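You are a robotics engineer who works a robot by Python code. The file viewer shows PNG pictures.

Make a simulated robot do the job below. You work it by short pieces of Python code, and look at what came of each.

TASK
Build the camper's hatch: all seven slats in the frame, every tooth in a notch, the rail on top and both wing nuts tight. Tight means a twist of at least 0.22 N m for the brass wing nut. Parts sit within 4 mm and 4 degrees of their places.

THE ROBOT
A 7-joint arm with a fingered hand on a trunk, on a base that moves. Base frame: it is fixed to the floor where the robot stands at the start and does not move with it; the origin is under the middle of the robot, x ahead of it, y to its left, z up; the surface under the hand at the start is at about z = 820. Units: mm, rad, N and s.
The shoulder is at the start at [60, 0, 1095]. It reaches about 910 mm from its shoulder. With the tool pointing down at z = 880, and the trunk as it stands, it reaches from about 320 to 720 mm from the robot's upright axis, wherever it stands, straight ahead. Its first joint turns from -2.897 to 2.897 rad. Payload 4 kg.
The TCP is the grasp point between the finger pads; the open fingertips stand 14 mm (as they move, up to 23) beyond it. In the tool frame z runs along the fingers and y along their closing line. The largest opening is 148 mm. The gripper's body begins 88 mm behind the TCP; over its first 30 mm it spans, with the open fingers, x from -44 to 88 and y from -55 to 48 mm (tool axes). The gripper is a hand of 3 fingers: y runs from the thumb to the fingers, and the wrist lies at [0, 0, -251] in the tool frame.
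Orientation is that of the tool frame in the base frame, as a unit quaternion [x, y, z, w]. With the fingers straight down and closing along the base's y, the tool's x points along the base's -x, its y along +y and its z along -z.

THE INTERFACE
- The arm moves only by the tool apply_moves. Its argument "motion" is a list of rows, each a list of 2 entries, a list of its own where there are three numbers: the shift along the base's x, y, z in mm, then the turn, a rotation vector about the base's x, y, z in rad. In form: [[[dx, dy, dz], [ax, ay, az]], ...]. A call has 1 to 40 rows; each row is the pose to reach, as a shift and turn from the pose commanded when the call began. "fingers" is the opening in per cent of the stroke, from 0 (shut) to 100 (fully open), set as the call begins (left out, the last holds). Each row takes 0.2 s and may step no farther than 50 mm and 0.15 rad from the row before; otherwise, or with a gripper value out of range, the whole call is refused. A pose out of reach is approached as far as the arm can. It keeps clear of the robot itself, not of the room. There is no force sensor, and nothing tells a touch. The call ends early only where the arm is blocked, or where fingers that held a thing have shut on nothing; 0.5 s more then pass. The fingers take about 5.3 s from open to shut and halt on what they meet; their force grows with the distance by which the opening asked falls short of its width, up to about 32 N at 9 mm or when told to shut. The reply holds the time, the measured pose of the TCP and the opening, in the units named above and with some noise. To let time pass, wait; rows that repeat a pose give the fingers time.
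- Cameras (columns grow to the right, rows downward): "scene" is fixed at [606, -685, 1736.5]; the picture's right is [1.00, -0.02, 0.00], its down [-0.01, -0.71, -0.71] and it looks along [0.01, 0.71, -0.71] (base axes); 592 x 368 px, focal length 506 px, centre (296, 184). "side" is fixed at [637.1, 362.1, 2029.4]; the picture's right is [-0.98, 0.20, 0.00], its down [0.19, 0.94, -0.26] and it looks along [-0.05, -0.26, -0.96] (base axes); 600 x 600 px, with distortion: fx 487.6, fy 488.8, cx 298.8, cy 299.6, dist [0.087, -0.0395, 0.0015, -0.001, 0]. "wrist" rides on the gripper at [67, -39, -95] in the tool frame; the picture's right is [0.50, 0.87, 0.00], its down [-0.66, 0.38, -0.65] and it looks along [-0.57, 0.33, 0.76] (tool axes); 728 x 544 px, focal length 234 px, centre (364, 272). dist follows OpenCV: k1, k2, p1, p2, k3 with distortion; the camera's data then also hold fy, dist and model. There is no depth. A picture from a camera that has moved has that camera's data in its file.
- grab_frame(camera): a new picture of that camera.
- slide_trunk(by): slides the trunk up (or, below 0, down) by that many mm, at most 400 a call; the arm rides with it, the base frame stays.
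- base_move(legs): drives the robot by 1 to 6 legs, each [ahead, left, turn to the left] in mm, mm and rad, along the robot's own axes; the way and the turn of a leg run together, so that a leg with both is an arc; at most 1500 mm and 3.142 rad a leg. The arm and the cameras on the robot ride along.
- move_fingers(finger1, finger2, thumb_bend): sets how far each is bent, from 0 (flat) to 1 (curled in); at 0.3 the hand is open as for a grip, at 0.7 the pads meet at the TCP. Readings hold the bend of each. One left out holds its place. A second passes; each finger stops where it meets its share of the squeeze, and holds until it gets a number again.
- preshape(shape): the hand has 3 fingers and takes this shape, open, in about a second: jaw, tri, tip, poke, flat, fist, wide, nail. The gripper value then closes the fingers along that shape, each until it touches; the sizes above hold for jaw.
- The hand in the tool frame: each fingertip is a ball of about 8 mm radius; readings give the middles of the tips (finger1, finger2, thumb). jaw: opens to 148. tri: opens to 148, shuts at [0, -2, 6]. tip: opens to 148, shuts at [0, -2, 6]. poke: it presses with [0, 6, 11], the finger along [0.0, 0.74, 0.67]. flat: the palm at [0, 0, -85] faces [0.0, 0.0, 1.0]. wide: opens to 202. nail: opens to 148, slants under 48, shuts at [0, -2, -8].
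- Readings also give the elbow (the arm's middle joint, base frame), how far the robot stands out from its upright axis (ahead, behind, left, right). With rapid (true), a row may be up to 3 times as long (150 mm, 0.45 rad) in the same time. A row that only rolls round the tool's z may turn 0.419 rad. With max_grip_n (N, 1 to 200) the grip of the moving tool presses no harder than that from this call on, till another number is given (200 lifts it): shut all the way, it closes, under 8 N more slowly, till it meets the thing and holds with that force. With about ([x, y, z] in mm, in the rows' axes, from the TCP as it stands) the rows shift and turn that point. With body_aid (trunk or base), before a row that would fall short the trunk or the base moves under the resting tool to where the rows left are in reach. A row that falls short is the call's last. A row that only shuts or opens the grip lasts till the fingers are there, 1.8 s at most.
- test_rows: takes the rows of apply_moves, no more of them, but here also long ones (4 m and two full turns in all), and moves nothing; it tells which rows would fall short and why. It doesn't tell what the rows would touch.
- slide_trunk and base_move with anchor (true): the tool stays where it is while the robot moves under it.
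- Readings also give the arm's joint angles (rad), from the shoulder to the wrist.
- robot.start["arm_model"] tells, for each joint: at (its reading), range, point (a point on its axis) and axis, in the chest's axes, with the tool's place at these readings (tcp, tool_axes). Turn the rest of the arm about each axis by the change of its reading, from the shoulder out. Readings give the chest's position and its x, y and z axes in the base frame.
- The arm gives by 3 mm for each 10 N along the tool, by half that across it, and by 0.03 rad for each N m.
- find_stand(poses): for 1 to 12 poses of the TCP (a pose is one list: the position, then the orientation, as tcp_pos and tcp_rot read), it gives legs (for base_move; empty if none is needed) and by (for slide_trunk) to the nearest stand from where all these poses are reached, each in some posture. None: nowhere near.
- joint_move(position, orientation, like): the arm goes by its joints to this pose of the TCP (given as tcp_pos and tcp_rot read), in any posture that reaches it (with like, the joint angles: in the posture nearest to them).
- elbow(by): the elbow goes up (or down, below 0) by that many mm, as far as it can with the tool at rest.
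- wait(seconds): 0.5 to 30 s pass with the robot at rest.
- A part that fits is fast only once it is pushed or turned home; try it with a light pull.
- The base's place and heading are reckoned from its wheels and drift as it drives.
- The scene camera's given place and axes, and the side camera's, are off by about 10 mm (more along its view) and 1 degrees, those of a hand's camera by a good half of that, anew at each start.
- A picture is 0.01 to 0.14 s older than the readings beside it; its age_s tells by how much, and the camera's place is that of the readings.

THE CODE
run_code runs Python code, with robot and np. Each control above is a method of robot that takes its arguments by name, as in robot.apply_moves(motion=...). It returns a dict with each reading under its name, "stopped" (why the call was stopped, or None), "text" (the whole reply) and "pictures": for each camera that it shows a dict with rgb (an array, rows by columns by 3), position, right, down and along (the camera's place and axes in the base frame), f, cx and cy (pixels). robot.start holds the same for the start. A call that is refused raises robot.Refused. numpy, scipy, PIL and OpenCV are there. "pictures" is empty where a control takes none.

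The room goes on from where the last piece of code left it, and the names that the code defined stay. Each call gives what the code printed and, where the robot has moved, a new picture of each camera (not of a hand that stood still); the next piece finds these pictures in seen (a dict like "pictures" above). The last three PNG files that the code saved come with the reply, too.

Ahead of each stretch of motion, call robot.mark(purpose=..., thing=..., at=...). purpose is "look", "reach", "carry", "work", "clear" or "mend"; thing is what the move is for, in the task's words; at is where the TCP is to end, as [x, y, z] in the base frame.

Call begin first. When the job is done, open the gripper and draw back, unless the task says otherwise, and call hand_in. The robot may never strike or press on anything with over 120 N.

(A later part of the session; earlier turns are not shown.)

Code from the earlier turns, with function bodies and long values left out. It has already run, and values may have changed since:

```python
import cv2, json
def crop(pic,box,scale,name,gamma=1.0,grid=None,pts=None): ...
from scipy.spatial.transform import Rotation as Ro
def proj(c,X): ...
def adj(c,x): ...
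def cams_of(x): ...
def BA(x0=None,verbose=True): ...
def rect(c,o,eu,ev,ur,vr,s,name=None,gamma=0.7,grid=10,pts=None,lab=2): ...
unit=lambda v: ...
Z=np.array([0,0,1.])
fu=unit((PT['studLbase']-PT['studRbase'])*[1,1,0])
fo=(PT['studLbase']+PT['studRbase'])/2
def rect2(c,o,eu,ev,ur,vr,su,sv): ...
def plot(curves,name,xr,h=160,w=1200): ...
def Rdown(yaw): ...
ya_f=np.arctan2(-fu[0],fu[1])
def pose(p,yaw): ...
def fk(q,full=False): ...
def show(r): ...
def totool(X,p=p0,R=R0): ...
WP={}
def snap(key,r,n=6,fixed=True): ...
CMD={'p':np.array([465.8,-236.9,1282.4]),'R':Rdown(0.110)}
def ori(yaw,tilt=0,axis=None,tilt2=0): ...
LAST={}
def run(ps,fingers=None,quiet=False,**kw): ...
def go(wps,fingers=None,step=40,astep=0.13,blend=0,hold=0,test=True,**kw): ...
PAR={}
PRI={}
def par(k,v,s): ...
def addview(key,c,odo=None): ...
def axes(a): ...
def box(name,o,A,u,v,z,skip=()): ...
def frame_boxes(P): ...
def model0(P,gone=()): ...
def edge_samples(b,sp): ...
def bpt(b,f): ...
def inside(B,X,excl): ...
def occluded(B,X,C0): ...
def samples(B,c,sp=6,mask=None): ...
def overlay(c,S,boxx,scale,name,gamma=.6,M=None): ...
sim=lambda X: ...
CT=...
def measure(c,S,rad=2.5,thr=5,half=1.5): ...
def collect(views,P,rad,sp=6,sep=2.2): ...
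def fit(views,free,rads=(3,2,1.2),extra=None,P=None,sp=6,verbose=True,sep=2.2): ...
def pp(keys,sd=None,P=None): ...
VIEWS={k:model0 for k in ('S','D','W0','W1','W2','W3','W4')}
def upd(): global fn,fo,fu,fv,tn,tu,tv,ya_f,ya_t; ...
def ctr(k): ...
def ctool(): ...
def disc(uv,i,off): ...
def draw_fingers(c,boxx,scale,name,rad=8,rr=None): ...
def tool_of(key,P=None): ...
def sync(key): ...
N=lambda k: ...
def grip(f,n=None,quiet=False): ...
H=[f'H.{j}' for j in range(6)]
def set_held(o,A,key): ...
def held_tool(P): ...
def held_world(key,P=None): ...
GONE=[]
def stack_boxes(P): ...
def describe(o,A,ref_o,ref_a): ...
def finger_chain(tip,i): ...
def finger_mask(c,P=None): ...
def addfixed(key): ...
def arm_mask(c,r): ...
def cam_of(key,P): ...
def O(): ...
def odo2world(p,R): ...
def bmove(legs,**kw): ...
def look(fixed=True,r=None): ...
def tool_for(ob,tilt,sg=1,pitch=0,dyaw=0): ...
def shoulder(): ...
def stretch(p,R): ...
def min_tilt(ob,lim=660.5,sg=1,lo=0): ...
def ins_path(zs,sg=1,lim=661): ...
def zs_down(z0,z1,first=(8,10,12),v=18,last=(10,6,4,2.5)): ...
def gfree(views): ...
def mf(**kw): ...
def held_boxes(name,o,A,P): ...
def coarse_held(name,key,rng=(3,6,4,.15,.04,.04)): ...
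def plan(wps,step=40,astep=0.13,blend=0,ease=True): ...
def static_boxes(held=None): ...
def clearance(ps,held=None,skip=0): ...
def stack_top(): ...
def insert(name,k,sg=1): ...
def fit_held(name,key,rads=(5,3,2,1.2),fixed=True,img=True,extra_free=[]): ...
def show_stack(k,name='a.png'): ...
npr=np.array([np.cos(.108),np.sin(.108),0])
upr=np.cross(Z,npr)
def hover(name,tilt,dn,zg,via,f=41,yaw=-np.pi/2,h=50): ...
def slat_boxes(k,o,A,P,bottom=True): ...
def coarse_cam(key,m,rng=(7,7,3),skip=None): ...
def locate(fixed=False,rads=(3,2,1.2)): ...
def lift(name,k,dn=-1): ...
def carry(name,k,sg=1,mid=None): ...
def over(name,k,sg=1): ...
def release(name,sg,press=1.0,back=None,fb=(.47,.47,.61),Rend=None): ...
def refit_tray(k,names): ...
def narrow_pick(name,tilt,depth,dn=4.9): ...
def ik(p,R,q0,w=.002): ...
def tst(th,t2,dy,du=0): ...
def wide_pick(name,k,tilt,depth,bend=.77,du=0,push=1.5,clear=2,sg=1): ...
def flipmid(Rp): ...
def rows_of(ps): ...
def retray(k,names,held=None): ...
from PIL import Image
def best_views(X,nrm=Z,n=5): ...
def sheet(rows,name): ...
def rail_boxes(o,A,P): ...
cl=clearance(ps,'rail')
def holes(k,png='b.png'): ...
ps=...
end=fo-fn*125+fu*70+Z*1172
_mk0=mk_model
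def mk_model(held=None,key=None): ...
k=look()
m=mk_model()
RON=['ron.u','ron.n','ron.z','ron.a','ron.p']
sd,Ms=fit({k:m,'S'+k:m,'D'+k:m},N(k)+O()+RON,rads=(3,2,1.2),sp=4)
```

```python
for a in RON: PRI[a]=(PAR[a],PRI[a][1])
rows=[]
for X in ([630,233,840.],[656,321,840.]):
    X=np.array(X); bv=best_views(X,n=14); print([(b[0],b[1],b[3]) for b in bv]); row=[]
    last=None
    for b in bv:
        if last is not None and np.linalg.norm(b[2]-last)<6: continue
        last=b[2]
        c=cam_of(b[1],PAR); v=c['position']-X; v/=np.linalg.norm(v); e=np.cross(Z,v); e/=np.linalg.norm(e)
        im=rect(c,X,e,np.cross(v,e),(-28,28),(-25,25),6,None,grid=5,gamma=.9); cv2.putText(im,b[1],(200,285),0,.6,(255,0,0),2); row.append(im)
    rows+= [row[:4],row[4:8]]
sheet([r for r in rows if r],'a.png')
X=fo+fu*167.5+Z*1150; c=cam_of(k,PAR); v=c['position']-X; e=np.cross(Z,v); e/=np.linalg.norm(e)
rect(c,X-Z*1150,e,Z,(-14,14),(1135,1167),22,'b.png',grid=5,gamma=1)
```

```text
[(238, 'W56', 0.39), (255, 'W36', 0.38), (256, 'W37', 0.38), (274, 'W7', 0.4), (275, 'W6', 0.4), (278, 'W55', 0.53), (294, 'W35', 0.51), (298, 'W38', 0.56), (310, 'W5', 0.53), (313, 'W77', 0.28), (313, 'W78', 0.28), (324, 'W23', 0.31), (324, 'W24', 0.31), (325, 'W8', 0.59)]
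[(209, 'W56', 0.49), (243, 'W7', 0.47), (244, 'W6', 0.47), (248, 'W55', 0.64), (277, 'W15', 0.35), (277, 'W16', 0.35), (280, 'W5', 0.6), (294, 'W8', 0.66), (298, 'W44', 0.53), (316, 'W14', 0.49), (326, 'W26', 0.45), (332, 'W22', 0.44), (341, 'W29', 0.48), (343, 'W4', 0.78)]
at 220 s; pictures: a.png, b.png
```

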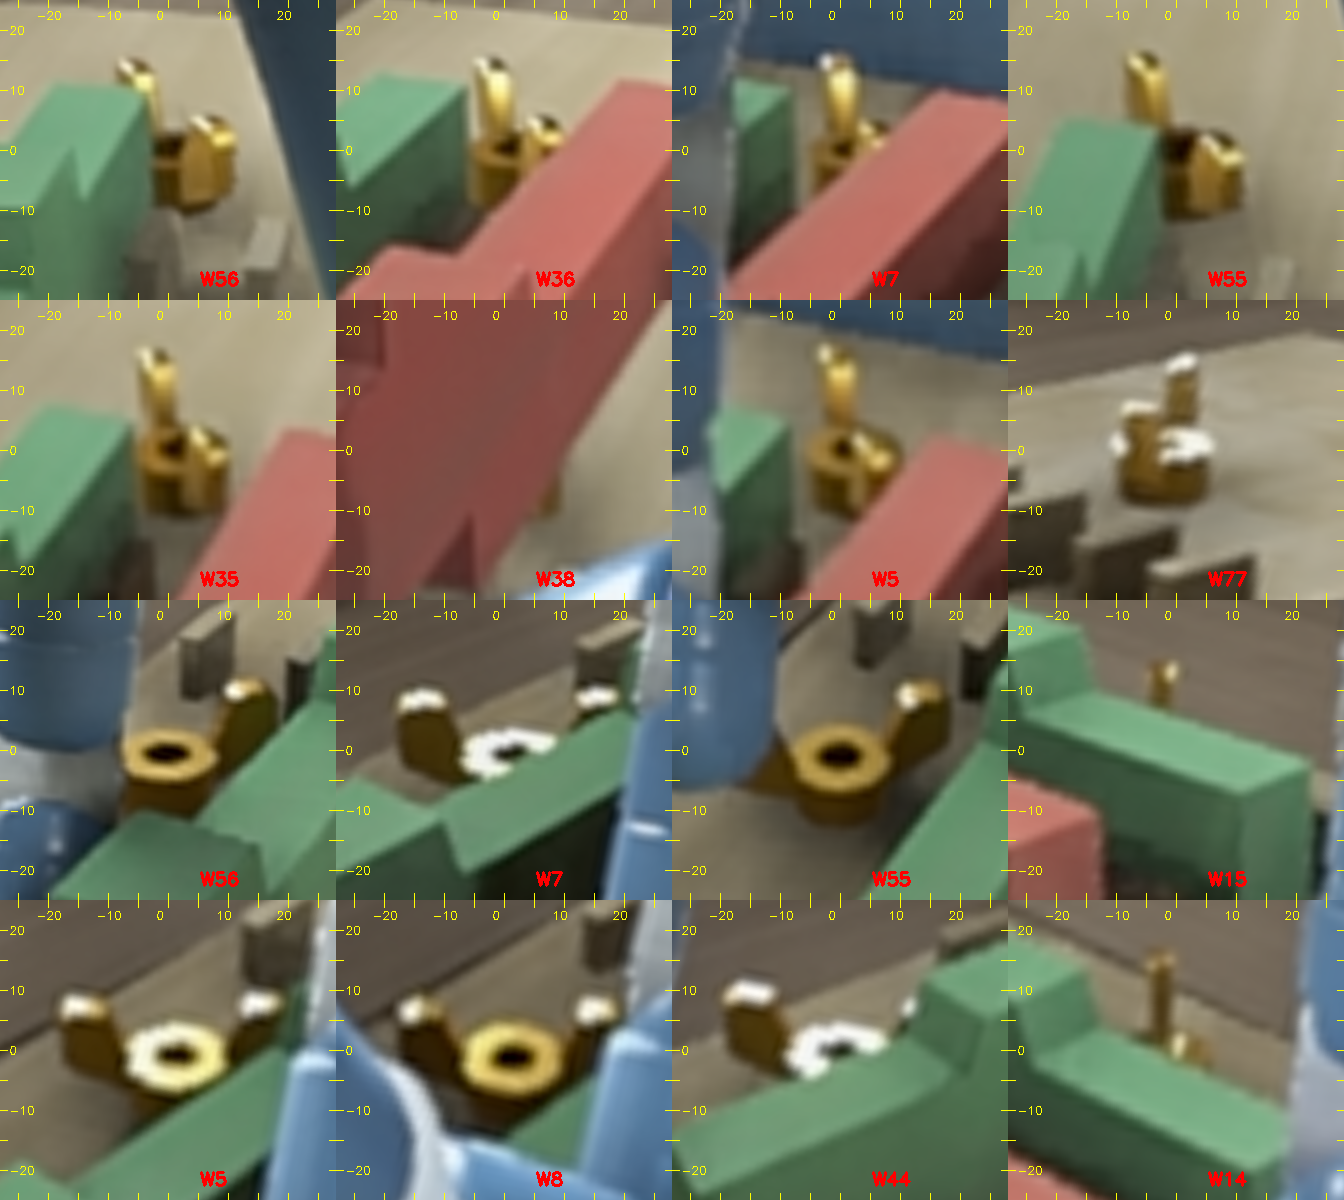

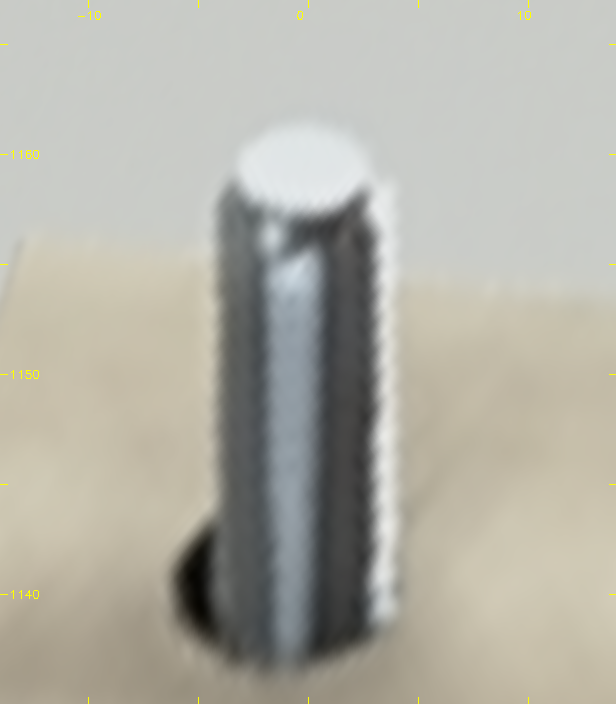

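```python
ex,ey=np.array([1.,0,0]),np.array([0,1.,0]); zt=PAR['zt']
row=[rect(cam_of(key,PAR),Z*(zt+12),ex,ey,(595,700),(195,360),4.2,None,grid=10,gamma=.8) for key in ('SW84','DW84','W79')]
sheet([row],'a.png')
```

```text
at 220 s; pictures: a.png
```

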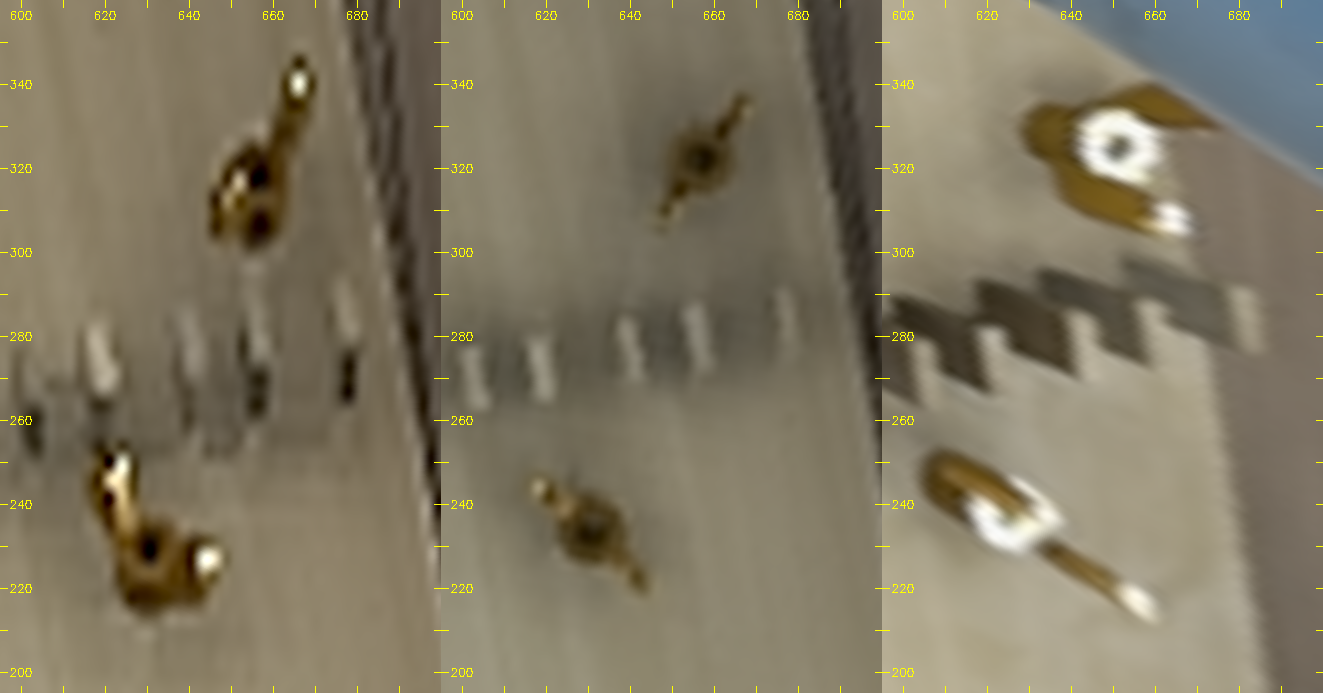

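```python
cS=cam_of('SW84',PAR); cD=cam_of('DW84',PAR); cW=cam_of('W80',PAR)
rows=[]
for dn in (130,170):
    rows.append([rect(c,fo+npr*dn,-upr,Z,(-500,300),(800,1500),.6,None,grid=100,gamma=.6,lab=1) for c in (cS,cD,cW)])
sheet(rows,'a.png')
```

```text
at 220 s; pictures: a.png
```

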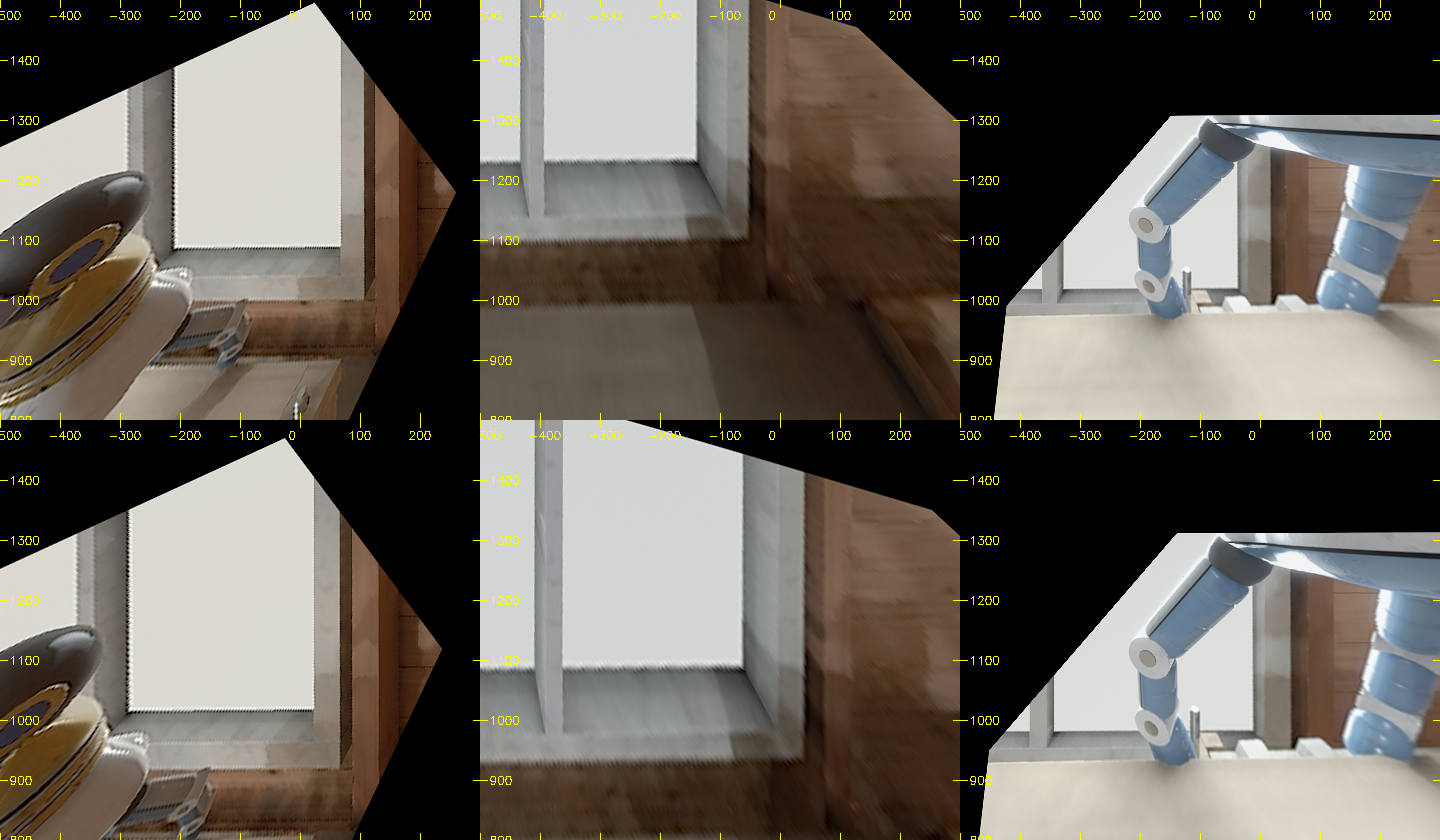

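```python
NB=np.array([657.5,322,zt]); NA=np.array([631,233,zt])
robot.mark(purpose="reach",thing="wing nut",at=[float(x) for x in NB+Z*14])
t_=LAST['r']['time']; r=bmove([[4,66,0],[17,8,0]]); print(r['time']-t_)
b=np.array(r['robot x, y, heading']); print(b, b[:2]@npr[:2], b[:2]@upr[:2]); assert r['stopped'] is None
k=locate(); sync(k)
Rg=ori(np.radians(56)); SL=fo+fu*167.5; SR=fo-fu*167.5
print('stretch left stud',stretch(SL+Z*1175,Rg),'nut',stretch(NB+Z*14,Rg))
wps=[(np.array([635,130,1100.]),ori(np.radians(-20))),(NB+Z*56,Rg)]
ps=plan(wps,40,.14,2.5); cl=clearance(ps); print(min(cl),len(ps)); assert min(cl)[0]>12
go(wps,fingers=26,astep=.14,blend=2.5)
k=look(); m=mk_model(); sd,Ms=fit({k:m},N(k)+O(),rads=(3,2,1.2),sp=4); pp(O(),sd)
crop(WP[k],(260,160,470,340),6,'a.png',grid=10)
```

```text
{'stopped': None, 'time': 222.0, 'tcp_pos': [666.9, -62.8, 1171.9], 'tcp_rot': [0.662, 0.748, 0.024, 0.023], 'opening': 82.0, 'bend': [0.31, 0.31, 0.59], 'fingertips': [[69.0, 39.5, 5.7], [-68.1, 39.6, 5.8], [0.4, -27.8, 5.8]], 'joint angles': [0.375, 0.419, 0.244, 1.354, -0.093, 1.314, -0.15], 'trunk travel left (down, up)': [-590.0, 0.0], 'robot x, y, heading': [98.8, -19.5, 0.103]}
1.6999999999999886
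[ 98.8 -19.5   0.1] 96.12244992725098 -30.03605533326784
view W86
coarse cam 4.49 -> 4.57 [-1.02  0.69  0.7 ]
{'W86': (623, 0.33)}
B3:o0=-1.50±0.75  B3:o1=3.86±1.06  B3:o2=0.14±0.08
sync [-1.16  1.46 -0.08] [ 0.06  0.06 -0.11]
stretch left stud 661.6946248978696 nut 601.7923091952989
(7, 'rail') 20
Traceback (most recent call last):
  File "code104", line 9, in <module>
    ps=plan(wps,40,.14,2.5); cl=clearance(ps); print(min(cl),len(ps)); assert min(cl)[0]>12
                                                                              ^^^^^^^^^^^^^
AssertionError
at 222 s; pictures: scene, wrist, side
```

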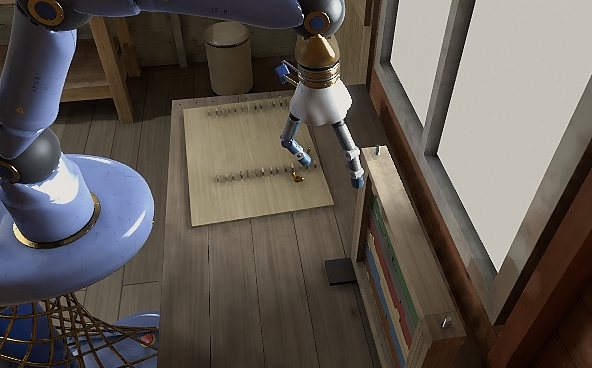

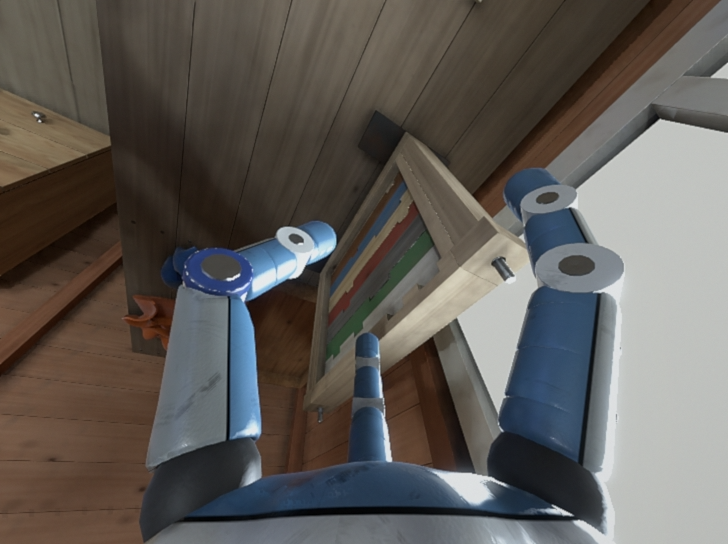

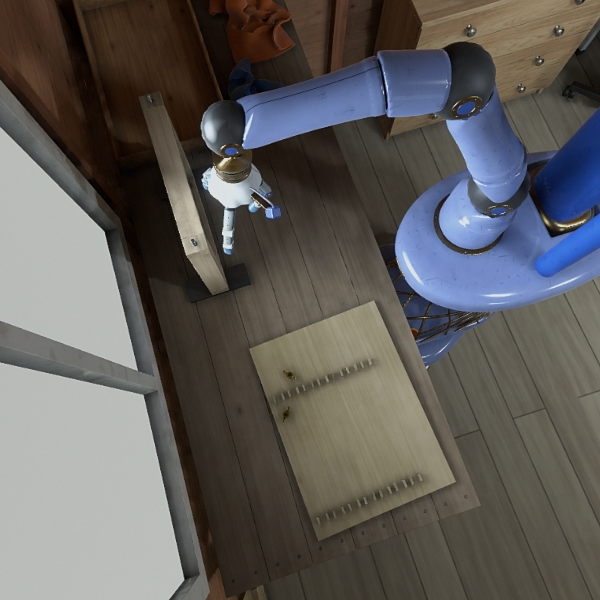

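```python
wps=[(np.array([625,140,1140.]),ori(np.radians(-25))),(NB+Z*56,Rg)]
ps=plan(wps,40,.14,2.5); cl=clearance(ps); print(min(cl),len(ps)); assert min(cl)[0]>12
go(wps,fingers=26,astep=.14,blend=2.5)
k=look(); m=mk_model(); sd,Ms=fit({k:m},N(k)+O(),rads=(3,2,1.2),sp=4); pp(O(),sd)
crop(WP[k],(260,130,470,310),6,'a.png',grid=10)
```

```text
(17, 'rail') 20
t 226.3 stopped None cmd [657.5  322.   888.02] err [ 0.   -7.5   0.58] [-0.32  0.35 -0.31] open 37.7 q [-0.176, 1.138, 0.616, 1.112, -0.639, 1.079, -1.632] trunk 0.0
  tips [[23.9, 13.4, 6.2], [-23.0, 14.2, 6.2], [0.9, -27.3, 5.9]] [0.6, 0.6, 0.6]
view W87
{'W87': (116, 0.38)}
B3:o0=-0.53±0.85  B3:o1=2.64±1.16  B3:o2=0.08±0.12
at 226 s; pictures: scene, wrist, side, a.png
```

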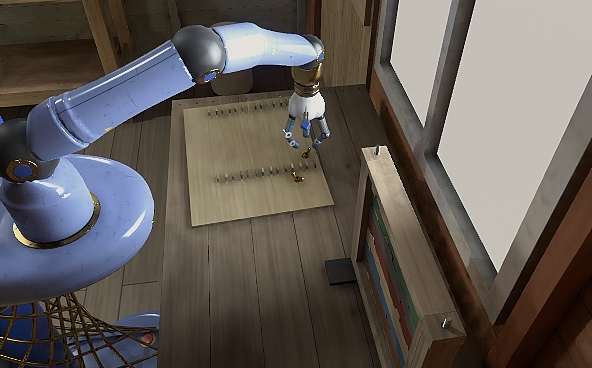

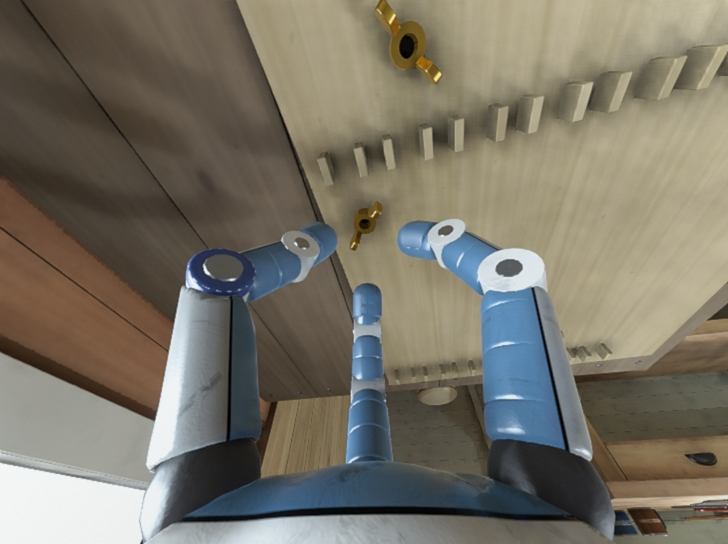

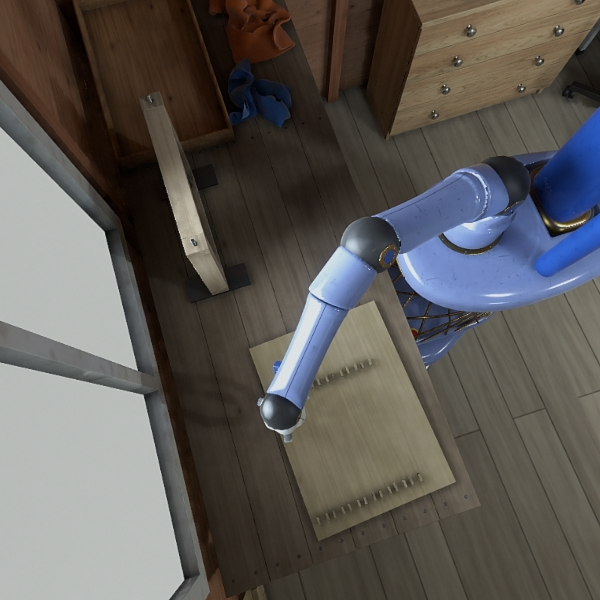

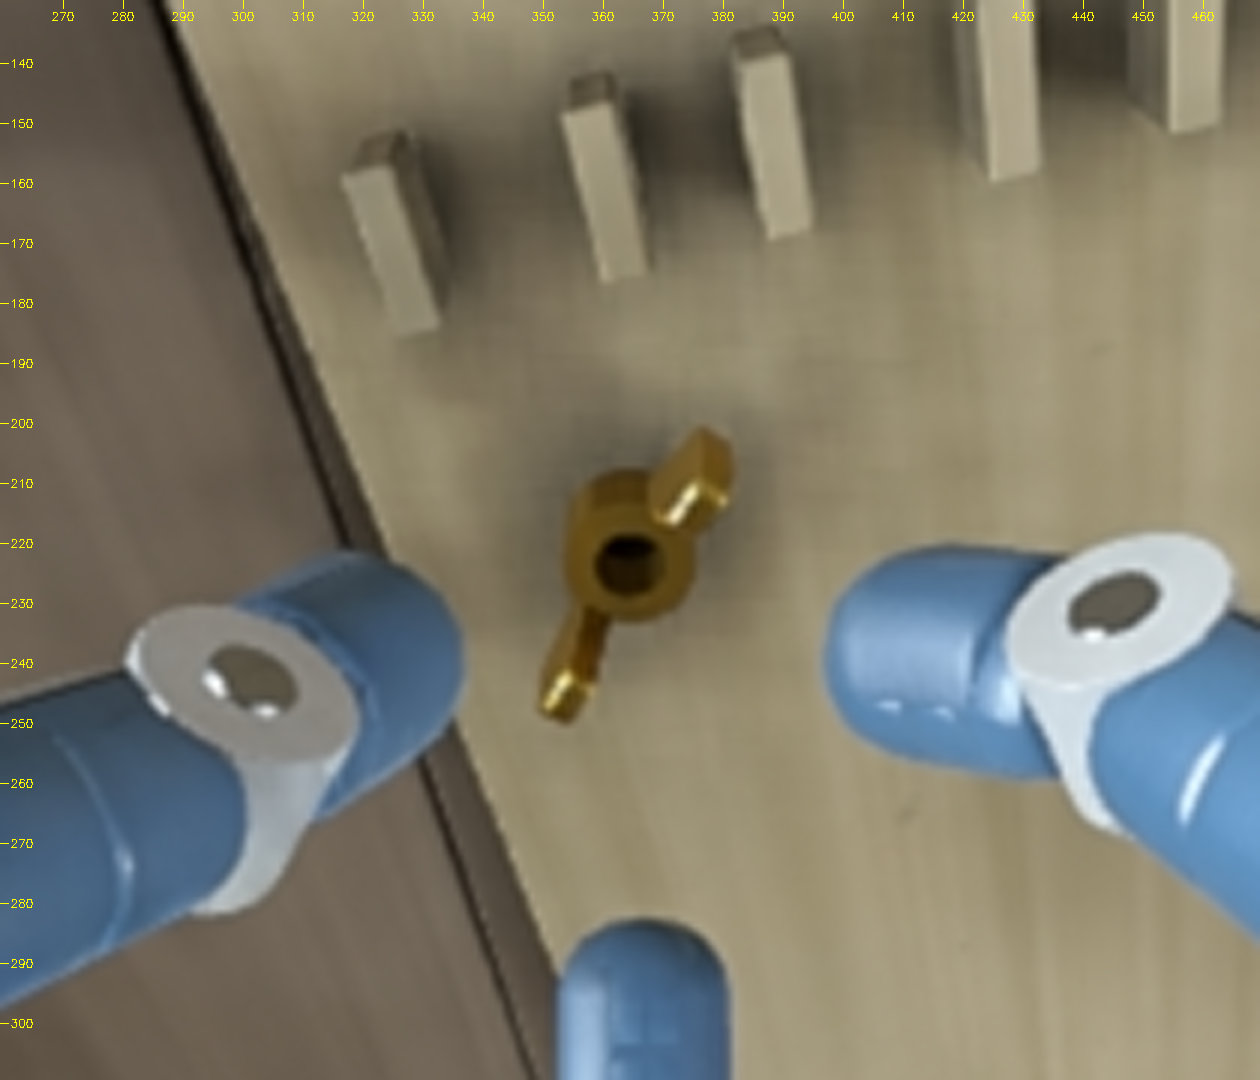

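```python
crop(WP[k],(360,0,460,95),9,'a.png',grid=10)
NS=dict(rb=7.3,rt=8.,h=8.,bore=4.,t=3.8,w=[(7,1.5),(17.5,8.5),(18.3,16),(16.5,18),(12.5,18),(10.5,15.5),(7.5,8)])
def nut_parts(S=NS):
    an=np.linspace(0,2*np.pi,32,endpoint=False); c=np.c_[np.cos(an),np.sin(an),0*an]
    parts=[np.vstack([c*S['rb'],c*S['rt']+Z*S['h']])]
    for s in (1,-1): parts.append(np.array([[s*r,y*S['t']/2,z] for r,z in S['w'] for y in (1,-1)]))
    return parts,c*S['bore']+Z*S['h']
def nut_render(c,o,Rm,bx,S=NS,ss=4):
    x0,y0,x1,y1=bx; im=np.zeros(((y1-y0)*ss,(x1-x0)*ss),np.uint8); parts,bore=nut_parts(S)
    def poly(P): return cv2.convexHull(np.round(((proj(c,o+P@Rm.T)-[x0,y0]+.5)*ss-.5)*16).astype(np.int32))
    for P in parts: cv2.fillConvexPoly(im,poly(P),255,cv2.LINE_8,4)
    hb=np.zeros_like(im); cv2.fillConvexPoly(hb,poly(bore),255,cv2.LINE_8,4)
    f=lambda a: cv2.resize(a.astype(np.float32)/255,(x1-x0,y1-y0),interpolation=cv2.INTER_AREA)
    return f(im),f(hb)
def nut_draw(c,pic,o,Rm,bx,sc,S=NS,extra=[]):
    x0,y0,x1,y1=bx; a=cv2.resize(pic['f32'][y0:y1,x0:x1],None,fx=sc,fy=sc,interpolation=cv2.INTER_CUBIC); a=(np.clip(a/255,0,1)**.8*255).astype(np.uint8).copy()
    parts,bore=nut_parts(S)
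    for P in [o+P@Rm.T for P in parts+[bore,parts[0][32:]]]+list(extra):
        cv2.polylines(a,[cv2.convexHull(np.round((proj(c,P)-[x0,y0]+.5)*sc-.5).astype(np.int32))],True,(255,0,255),1)
    return a
def bx_of(c,X,r):
    uv=proj(c,np.array([X]))[0]; h,w=c['rgb'].shape[:2]; return (max(0,int(uv[0]-r)),max(0,int(uv[1]-r)),min(w,int(uv[0]+r)),min(h,int(uv[1]+r)))
Rz=lambda a: Ro.from_rotvec([0,0,a]).as_matrix()
c=cam_of(k,PAR)
a=nut_draw(c,WP[k],NB,Rz(np.radians(56)),(325,185,405,265),8); b=nut_draw(c,WP[k],NA,Rz(np.radians(-44)),(365,5,445,85),8)
f=WP[k]['f32']; sat=(f[...,0]-f[...,2])/(f[...,0]+f[...,2]+10)
g=lambda bx:cv2.resize(np.repeat(np.clip(sat[bx[1]:bx[3],bx[0]:bx[2],None]*300,0,255),3,2).astype(np.uint8),None,fx=8,fy=8,interpolation=cv2.INTER_NEAREST)
sheet([[a,b],[g((325,185,405,265)),g((365,5,445,85))]],'b.png')
```

```text
at 226 s; pictures: a.png, b.png
```

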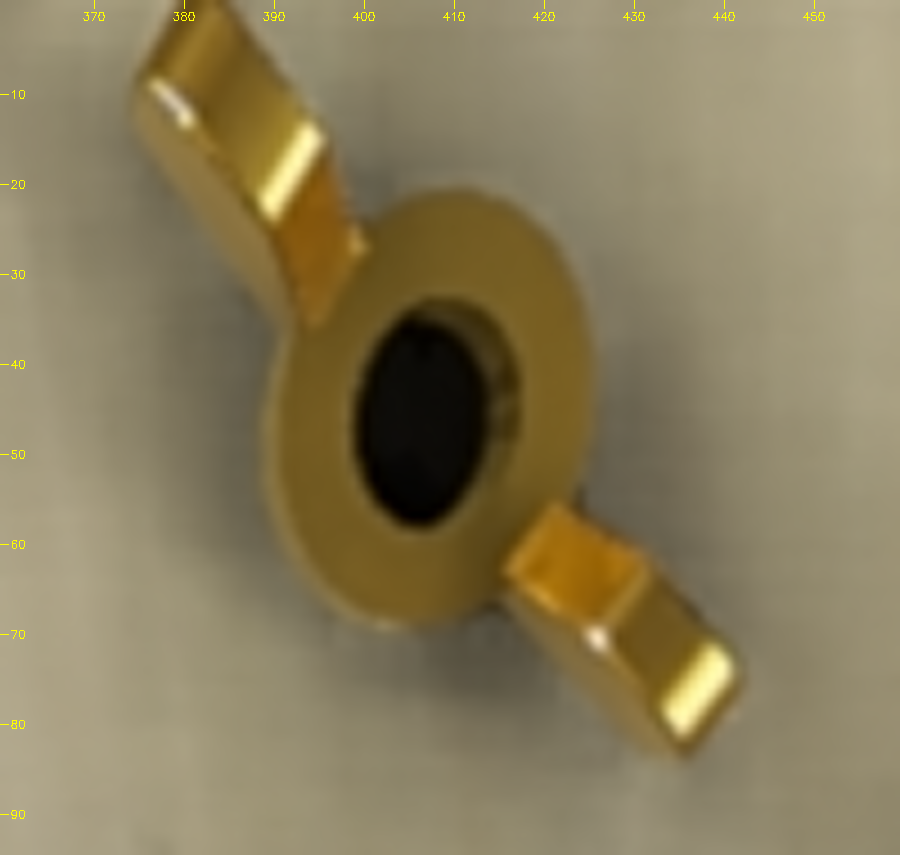

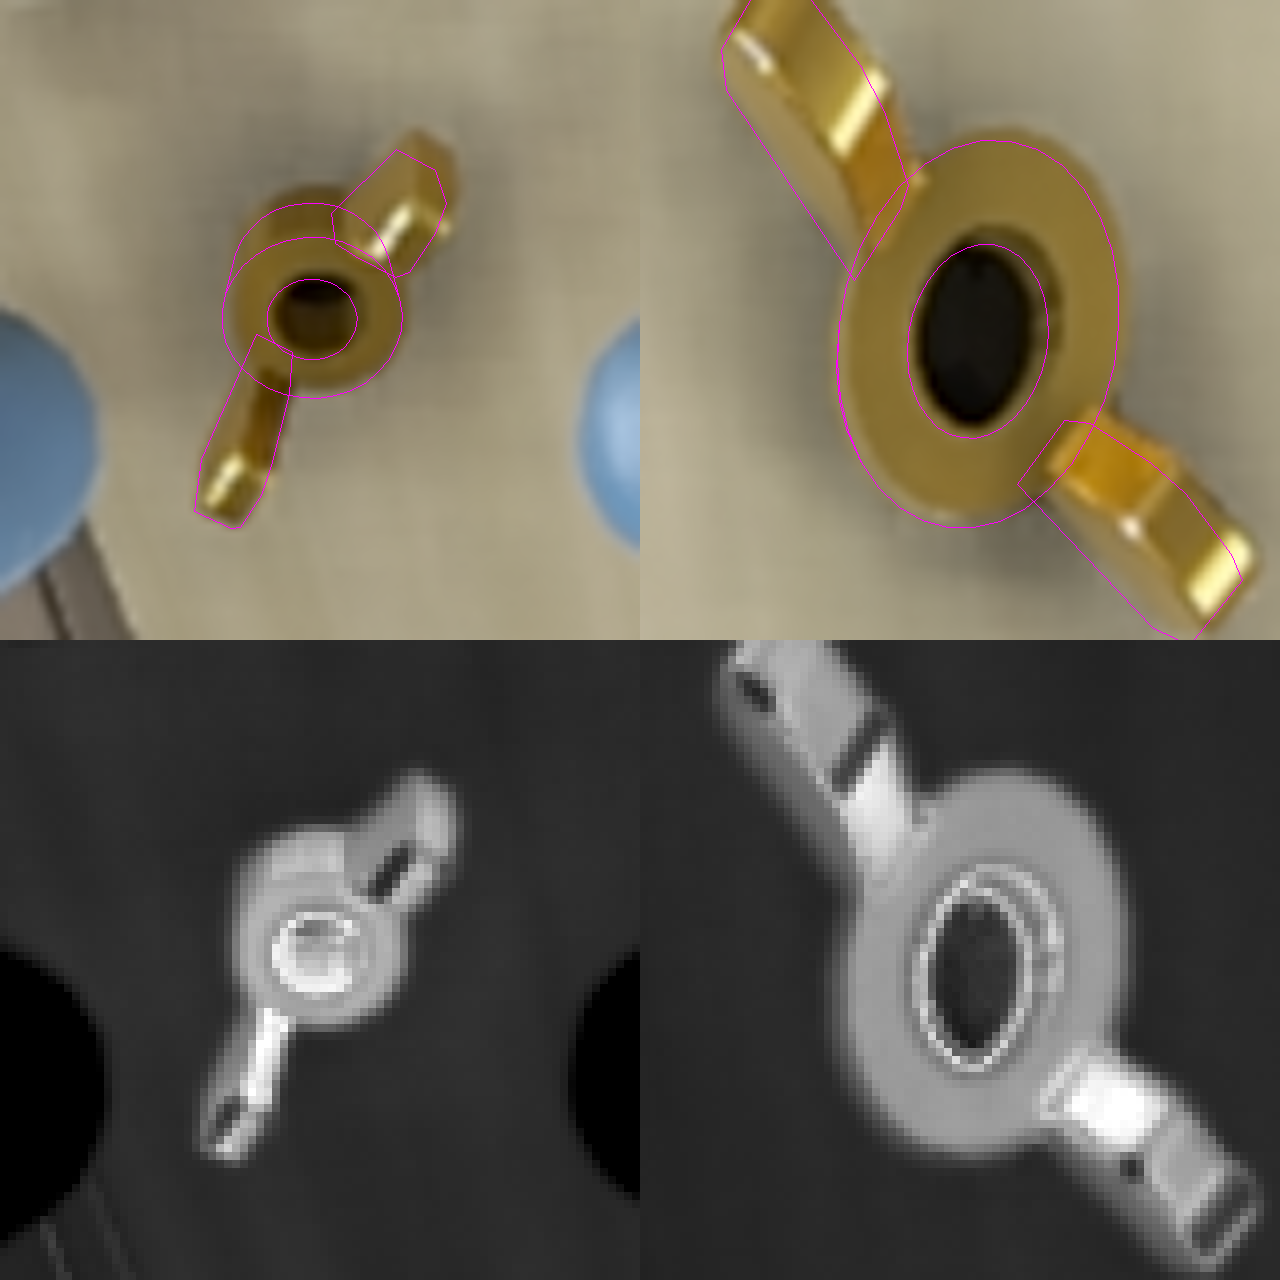

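```python
from scipy.optimize import minimize
def nut_feat(pic,bx):
    x0,y0,x1,y1=bx; f=pic['f32']; sat=(f[...,0]-f[...,2])/(f[...,0]+f[...,2]+10); lum=np.log(f.mean(2)+12)
    F=np.dstack([np.clip(sat,-.05,.42)*4,np.clip(lum,0,5.1)]).astype(np.float32)
    return cv2.Sobel(F,cv2.CV_32F,1,0)[y0:y1,x0:x1],cv2.Sobel(F,cv2.CV_32F,0,1)[y0:y1,x0:x1]
def nut_score(c,o,Rm,bx,G,S=NS):
    sc=0
    for M in nut_render(c,o,Rm,bx,S,6):
        mx,my=cv2.Sobel(M,cv2.CV_32F,1,0),cv2.Sobel(M,cv2.CV_32F,0,1); n=np.hypot(mx,my)+1e-6
        d=np.linalg.norm((G[0]*mx[...,None]+G[1]*my[...,None])/n[...,None],axis=2); sc+=np.array([(n*np.sqrt(np.minimum(d,5))).sum(),n.sum()])
    return sc
def opt(f,x0,steps,n=3):
    x=np.array(x0,float); steps=np.array(steps,float)
    for i in range(n):
        r=minimize(f,x,method='Nelder-Mead',options=dict(initial_simplex=np.vstack([x,x+np.diag(steps*(-1)**i/(1+i))]),xatol=2e-3,fatol=1e-5,maxfev=150*len(x),adaptive=len(x)>5)); x=r.x
    return x,r.fun
obs=[]
for key,nm,rr in ((k,0,40),(k,1,55),('W79',0,22),('W79',1,22),('W77',1,22),('W76',1,22)):
    c=cam_of(key,PAR); bx=bx_of(c,(NB,NA)[nm]+Z*9,rr); obs.append((key,nm,c,bx,nut_feat(WP[key],bx)))
XS=[]
for key,nm,c,bx,G in obs:
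    def f(x):
        s=nut_score(c,np.r_[x[:2],zt],Rz(x[2]),bx,G); return -s[0]/s[1]
    x,v=opt(f,np.r_[(NB,NA)[nm][:2],np.radians((56,-44)[nm])],[.7,.7,.04]); XS.append(x); print(key,nm,x[:2],np.degrees(x[2]),v)
def mkS(y): return dict(rb=y[0],rt=y[1],h=y[2],bore=y[3],t=y[4],w=[(7,y[5]),(y[6],y[7]),(y[8],y[9]),(y[8]-1.5,y[10]),(y[11]+1.5,y[10]),(y[11],y[12]),(7.5,y[2])])
y0=np.array([7.6,8,8,4,3.8,1.5,17.5,8.5,18.3,16,18,10.8,16])
def fS(y):
    S=mkS(y); s=sum(nut_score(c,np.r_[x[:2],zt],Rz(x[2]),bx,G,S) for (key,nm,c,bx,G),x in zip(obs,XS)); return -s[0]/s[1]+3e-4*((y-y0)**2).sum()
y,v=opt(fS,y0,np.full(len(y0),.5),2); print(y,v); NS2=mkS(y)
sheet([[cv2.resize(nut_draw(c,WP[key],np.r_[x[:2],zt],Rz(x[2]),bx,int(480/(bx[2]-bx[0]))+1,NS2),(480,480)) for (key,nm,c,bx,G),x in list(zip(obs,XS))[i:i+3]] for i in (0,3)],'a.png')
```

```text
W87 0 [656.79 321.16] 54.61410802319076 -1.6586037874221802
W87 1 [630.54 232.45] -43.32830235298914 -1.5260406732559204
W79 0 [656.05 323.3 ] 53.76567273286556 -1.4705257415771484
W79 1 [629.93 235.27] -41.75037466350322 -1.511379361152649
W77 1 [630.27 235.13] -41.4527154888055 -1.6191811561584473
W76 1 [629.95 235.2 ] -41.96504000353599 -1.4885194301605225
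[ 7.55  7.96  8.02  3.76  4.18  1.81 18.07  8.75 18.67 16.   16.83 10.63 16.23] -1.582171594896364
at 226 s; pictures: a.png
```

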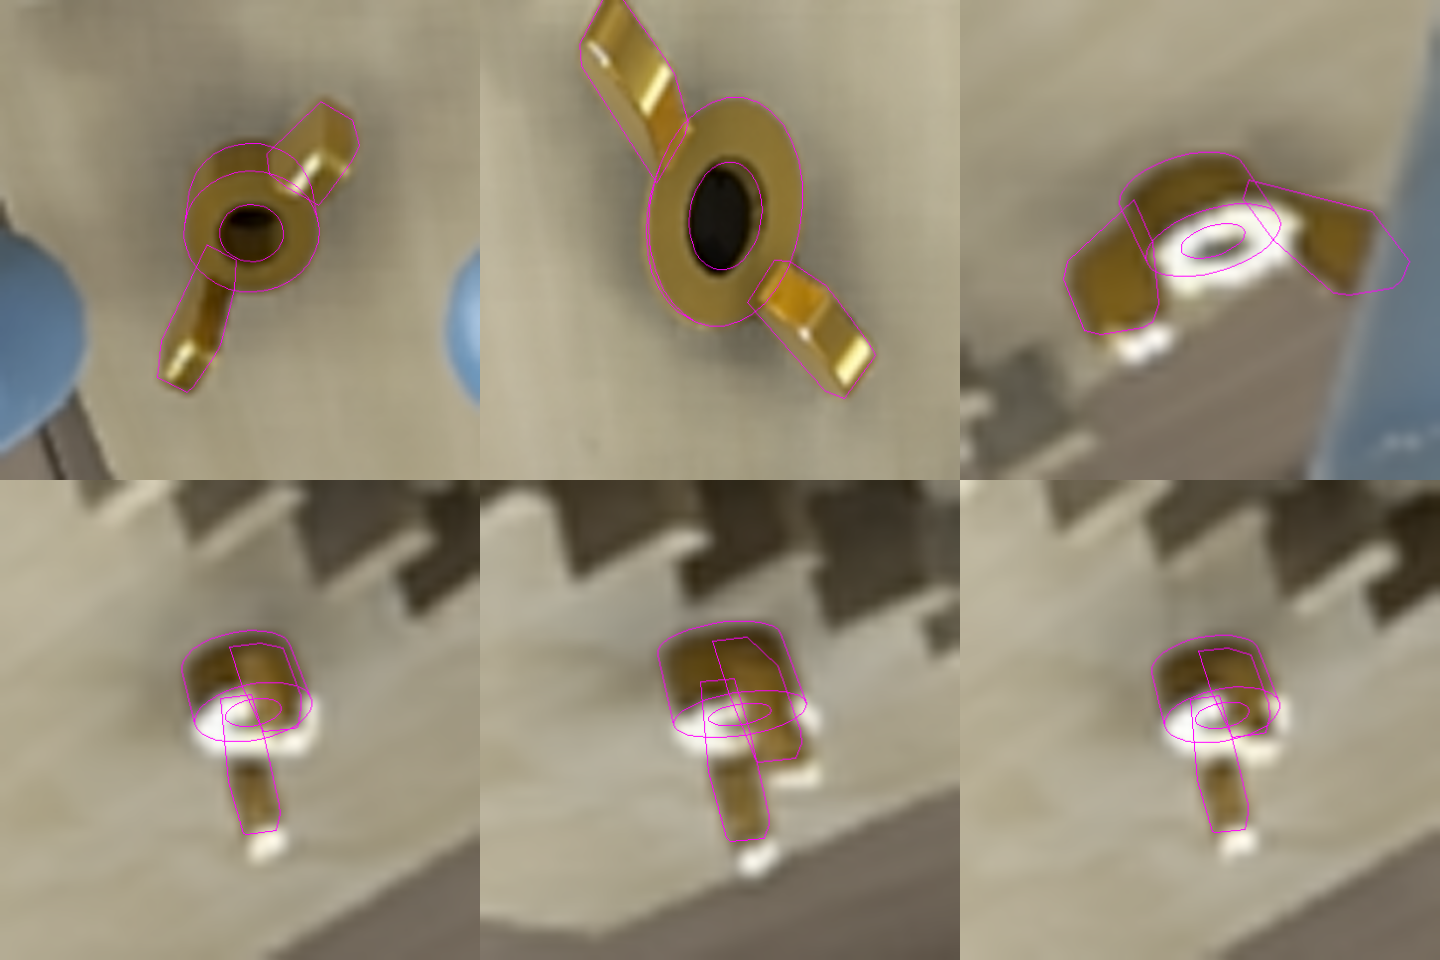

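```python
NS.update(rb=7.7,rt=8.,h=8.,bore=3.8,t=4.1,w=[(7,1.8),(18,8.7),(18.7,16.2),(17.2,17.4),(12.1,17.4),(10.6,16.2),(7.5,8)])
NB=np.r_[XS[0][:2],zt]; aB=XS[0][2]; NA=np.r_[XS[1][:2],zt]; aA=XS[1][2]
sync(k); Rg=ori(aB); g=NB+Z*14.2+Rg.apply([0,1.2,0])
go([(g+Z*20,Rg,12),(g+Z*4,Rg,7),(g,Rg,3)])
k=look(False)
def nut_in_tool(key,x0,free,steps=(.7,.7,.7,.04,.04,.04),png='a.png',prior=None,rr=55):
    """x: bottom centre in tool frame, rotvec about tool axes applied to nominal (nut z = -tool z, wings along tool x)"""
    c=dict(adj(CT,np.array([PAR[f'W.{j}'] for j in range(6)]))); c['rgb']=WP[key]['rgb']
    x0=np.array(x0,float); bx=bx_of(c,x0[:3]-Z*9,rr); G=nut_feat(WP[key],bx); F=np.diag([1.,-1,-1]); free=list(free)
    def full(y):
        x=x0.copy(); x[free]=y; return x
    def f(y):
        x=full(y); s=nut_score(c,x[:3],Ro.from_rotvec(np.r_[x[3:5],0]).as_matrix()@Rz(x[5])@F,bx,G); return -s[0]/s[1]+(prior(x) if prior else 0)
    y,v=opt(f,x0[free],np.array(steps)[free]); x=full(y); print(' nut in tool',x[:3],'deg',np.degrees(x[3:]),'score',round(-v,3))
    if png: Image.fromarray(nut_draw(c,WP[key],x[:3],Ro.from_rotvec(np.r_[x[3:5],0]).as_matrix()@Rz(x[5])@F,bx,9)).save(png)
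    return x
xn=nut_in_tool(k,[0,-1.2,14.2,0,0,0],[0,1,5]); nut_in_tool(k,xn,range(6),png=None)
m=mk_model(); sd,Ms=fit({k:m},N(k),rads=(3,2,1.2),sp=4); print(tool_of(k)[0]-g)
```

```text
sync [-1.31 -2.92  0.5 ] [-0.18  0.31 -0.17]
t 228.1 stopped None cmd [655.81 321.86 846.22] err [ 2.29 -3.26 -1.22] [ 0.11 -0.2   0.16] open 37.7 q [-0.197, 1.215, 0.585, 1.091, -0.658, 1.005, -1.606] trunk 0.0
  tips [[23.9, 13.4, 6.2], [-23.0, 14.2, 6.2], [0.9, -27.3, 5.9]] [0.6, 0.6, 0.6]
view W88
 nut in tool [ 0.66 -0.27 14.2 ] deg [ 0.    0.   -0.17] score 1.568
 nut in tool [ 1.25 -1.07 12.76] deg [ 1.65 -2.15 -0.15] score 1.639
{'W88': (93, 0.33)}
[ 1.55  0.81 -0.73]
at 228 s; pictures: scene, wrist, side, a.png
```

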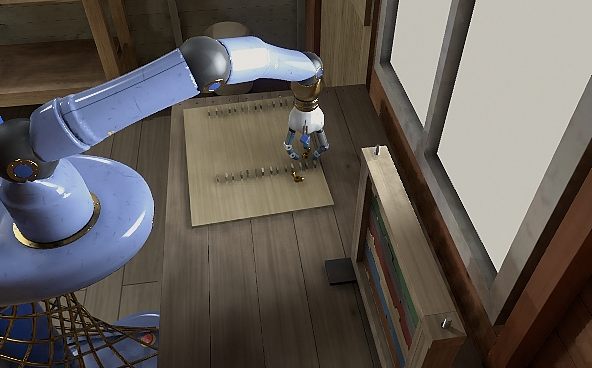

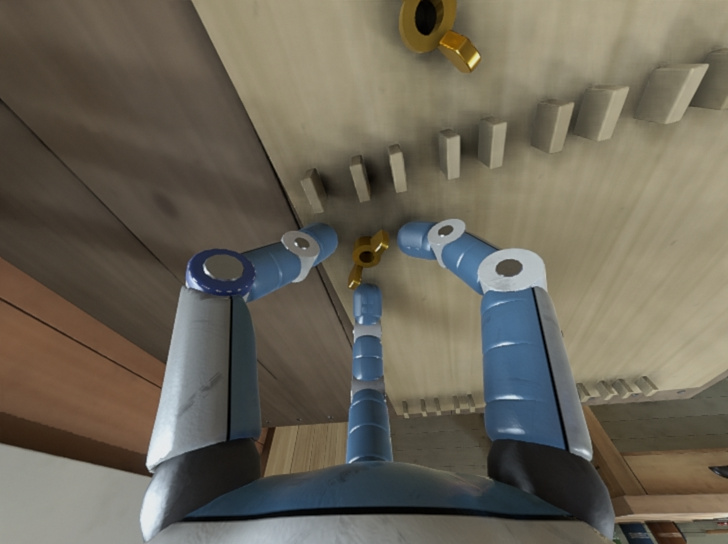

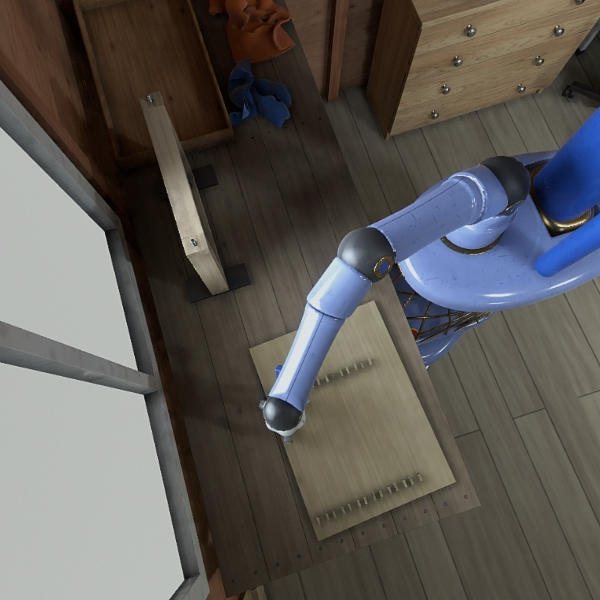

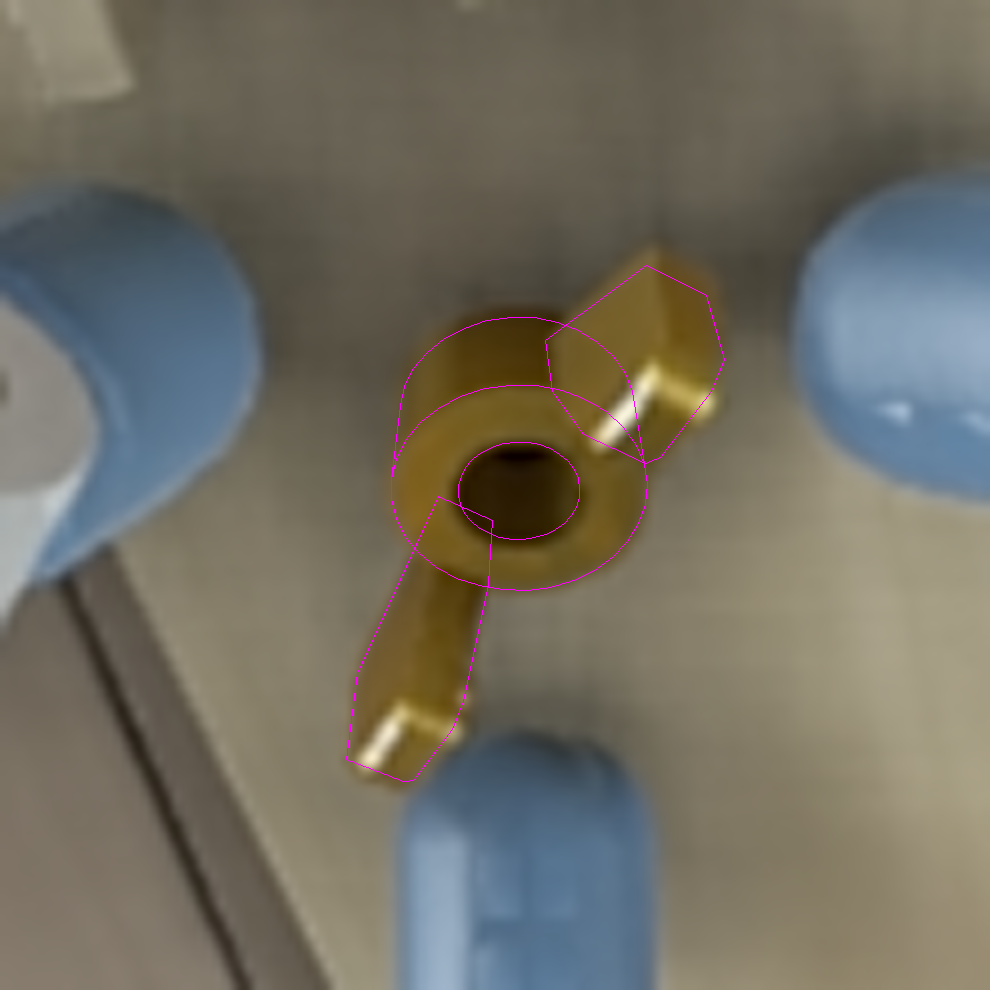

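```python
def fshift(k1,k2,boxes=((283,232,318,256),(430,220,464,244),(355,322,380,338))):
    out=[]
    for x0,y0,x1,y1 in boxes:
        a=WP[k1]['f32'].mean(2)[y0:y1,x0:x1]; b=WP[k2]['f32'].mean(2)[y0-8:y1+8,x0-8:x1+8]
        up=lambda z:cv2.resize(z.astype(np.float32),None,fx=8,fy=8,interpolation=cv2.INTER_CUBIC)
        r=cv2.matchTemplate(up(b),up(a),cv2.TM_CCOEFF_NORMED); j=np.unravel_index(r.argmax(),r.shape); out.append((j[1]/8-8,j[0]/8-8))
    return np.array(out)
print(fshift('W87','W88'))
kopen=k
grip(0,8)
k=look(False); xn2=nut_in_tool(k,[0,-1.2,13.2,0,0,0],range(6))
```

```text
[[0.   0.  ]
 [0.   0.  ]
 [0.   0.12]]
t 229.8 stopped None cmd [655.81 321.86 846.22] err [ 2.59 -3.46 -0.82] [ 0.16 -0.31  0.16] open 12.1 q [-0.197, 1.213, 0.585, 1.093, -0.658, 1.005, -1.606] trunk 0.0
  tips [[11.2, 8.3, 5.9], [-10.3, 5.6, 5.6], [-0.1, -15.3, 5.6]] [0.67, 0.68, 0.66]
view W89
 nut in tool [ 1.84 -1.17 11.55] deg [-3.44  0.91  4.53] score 1.478
at 230 s; pictures: scene, wrist, side, a.png
```

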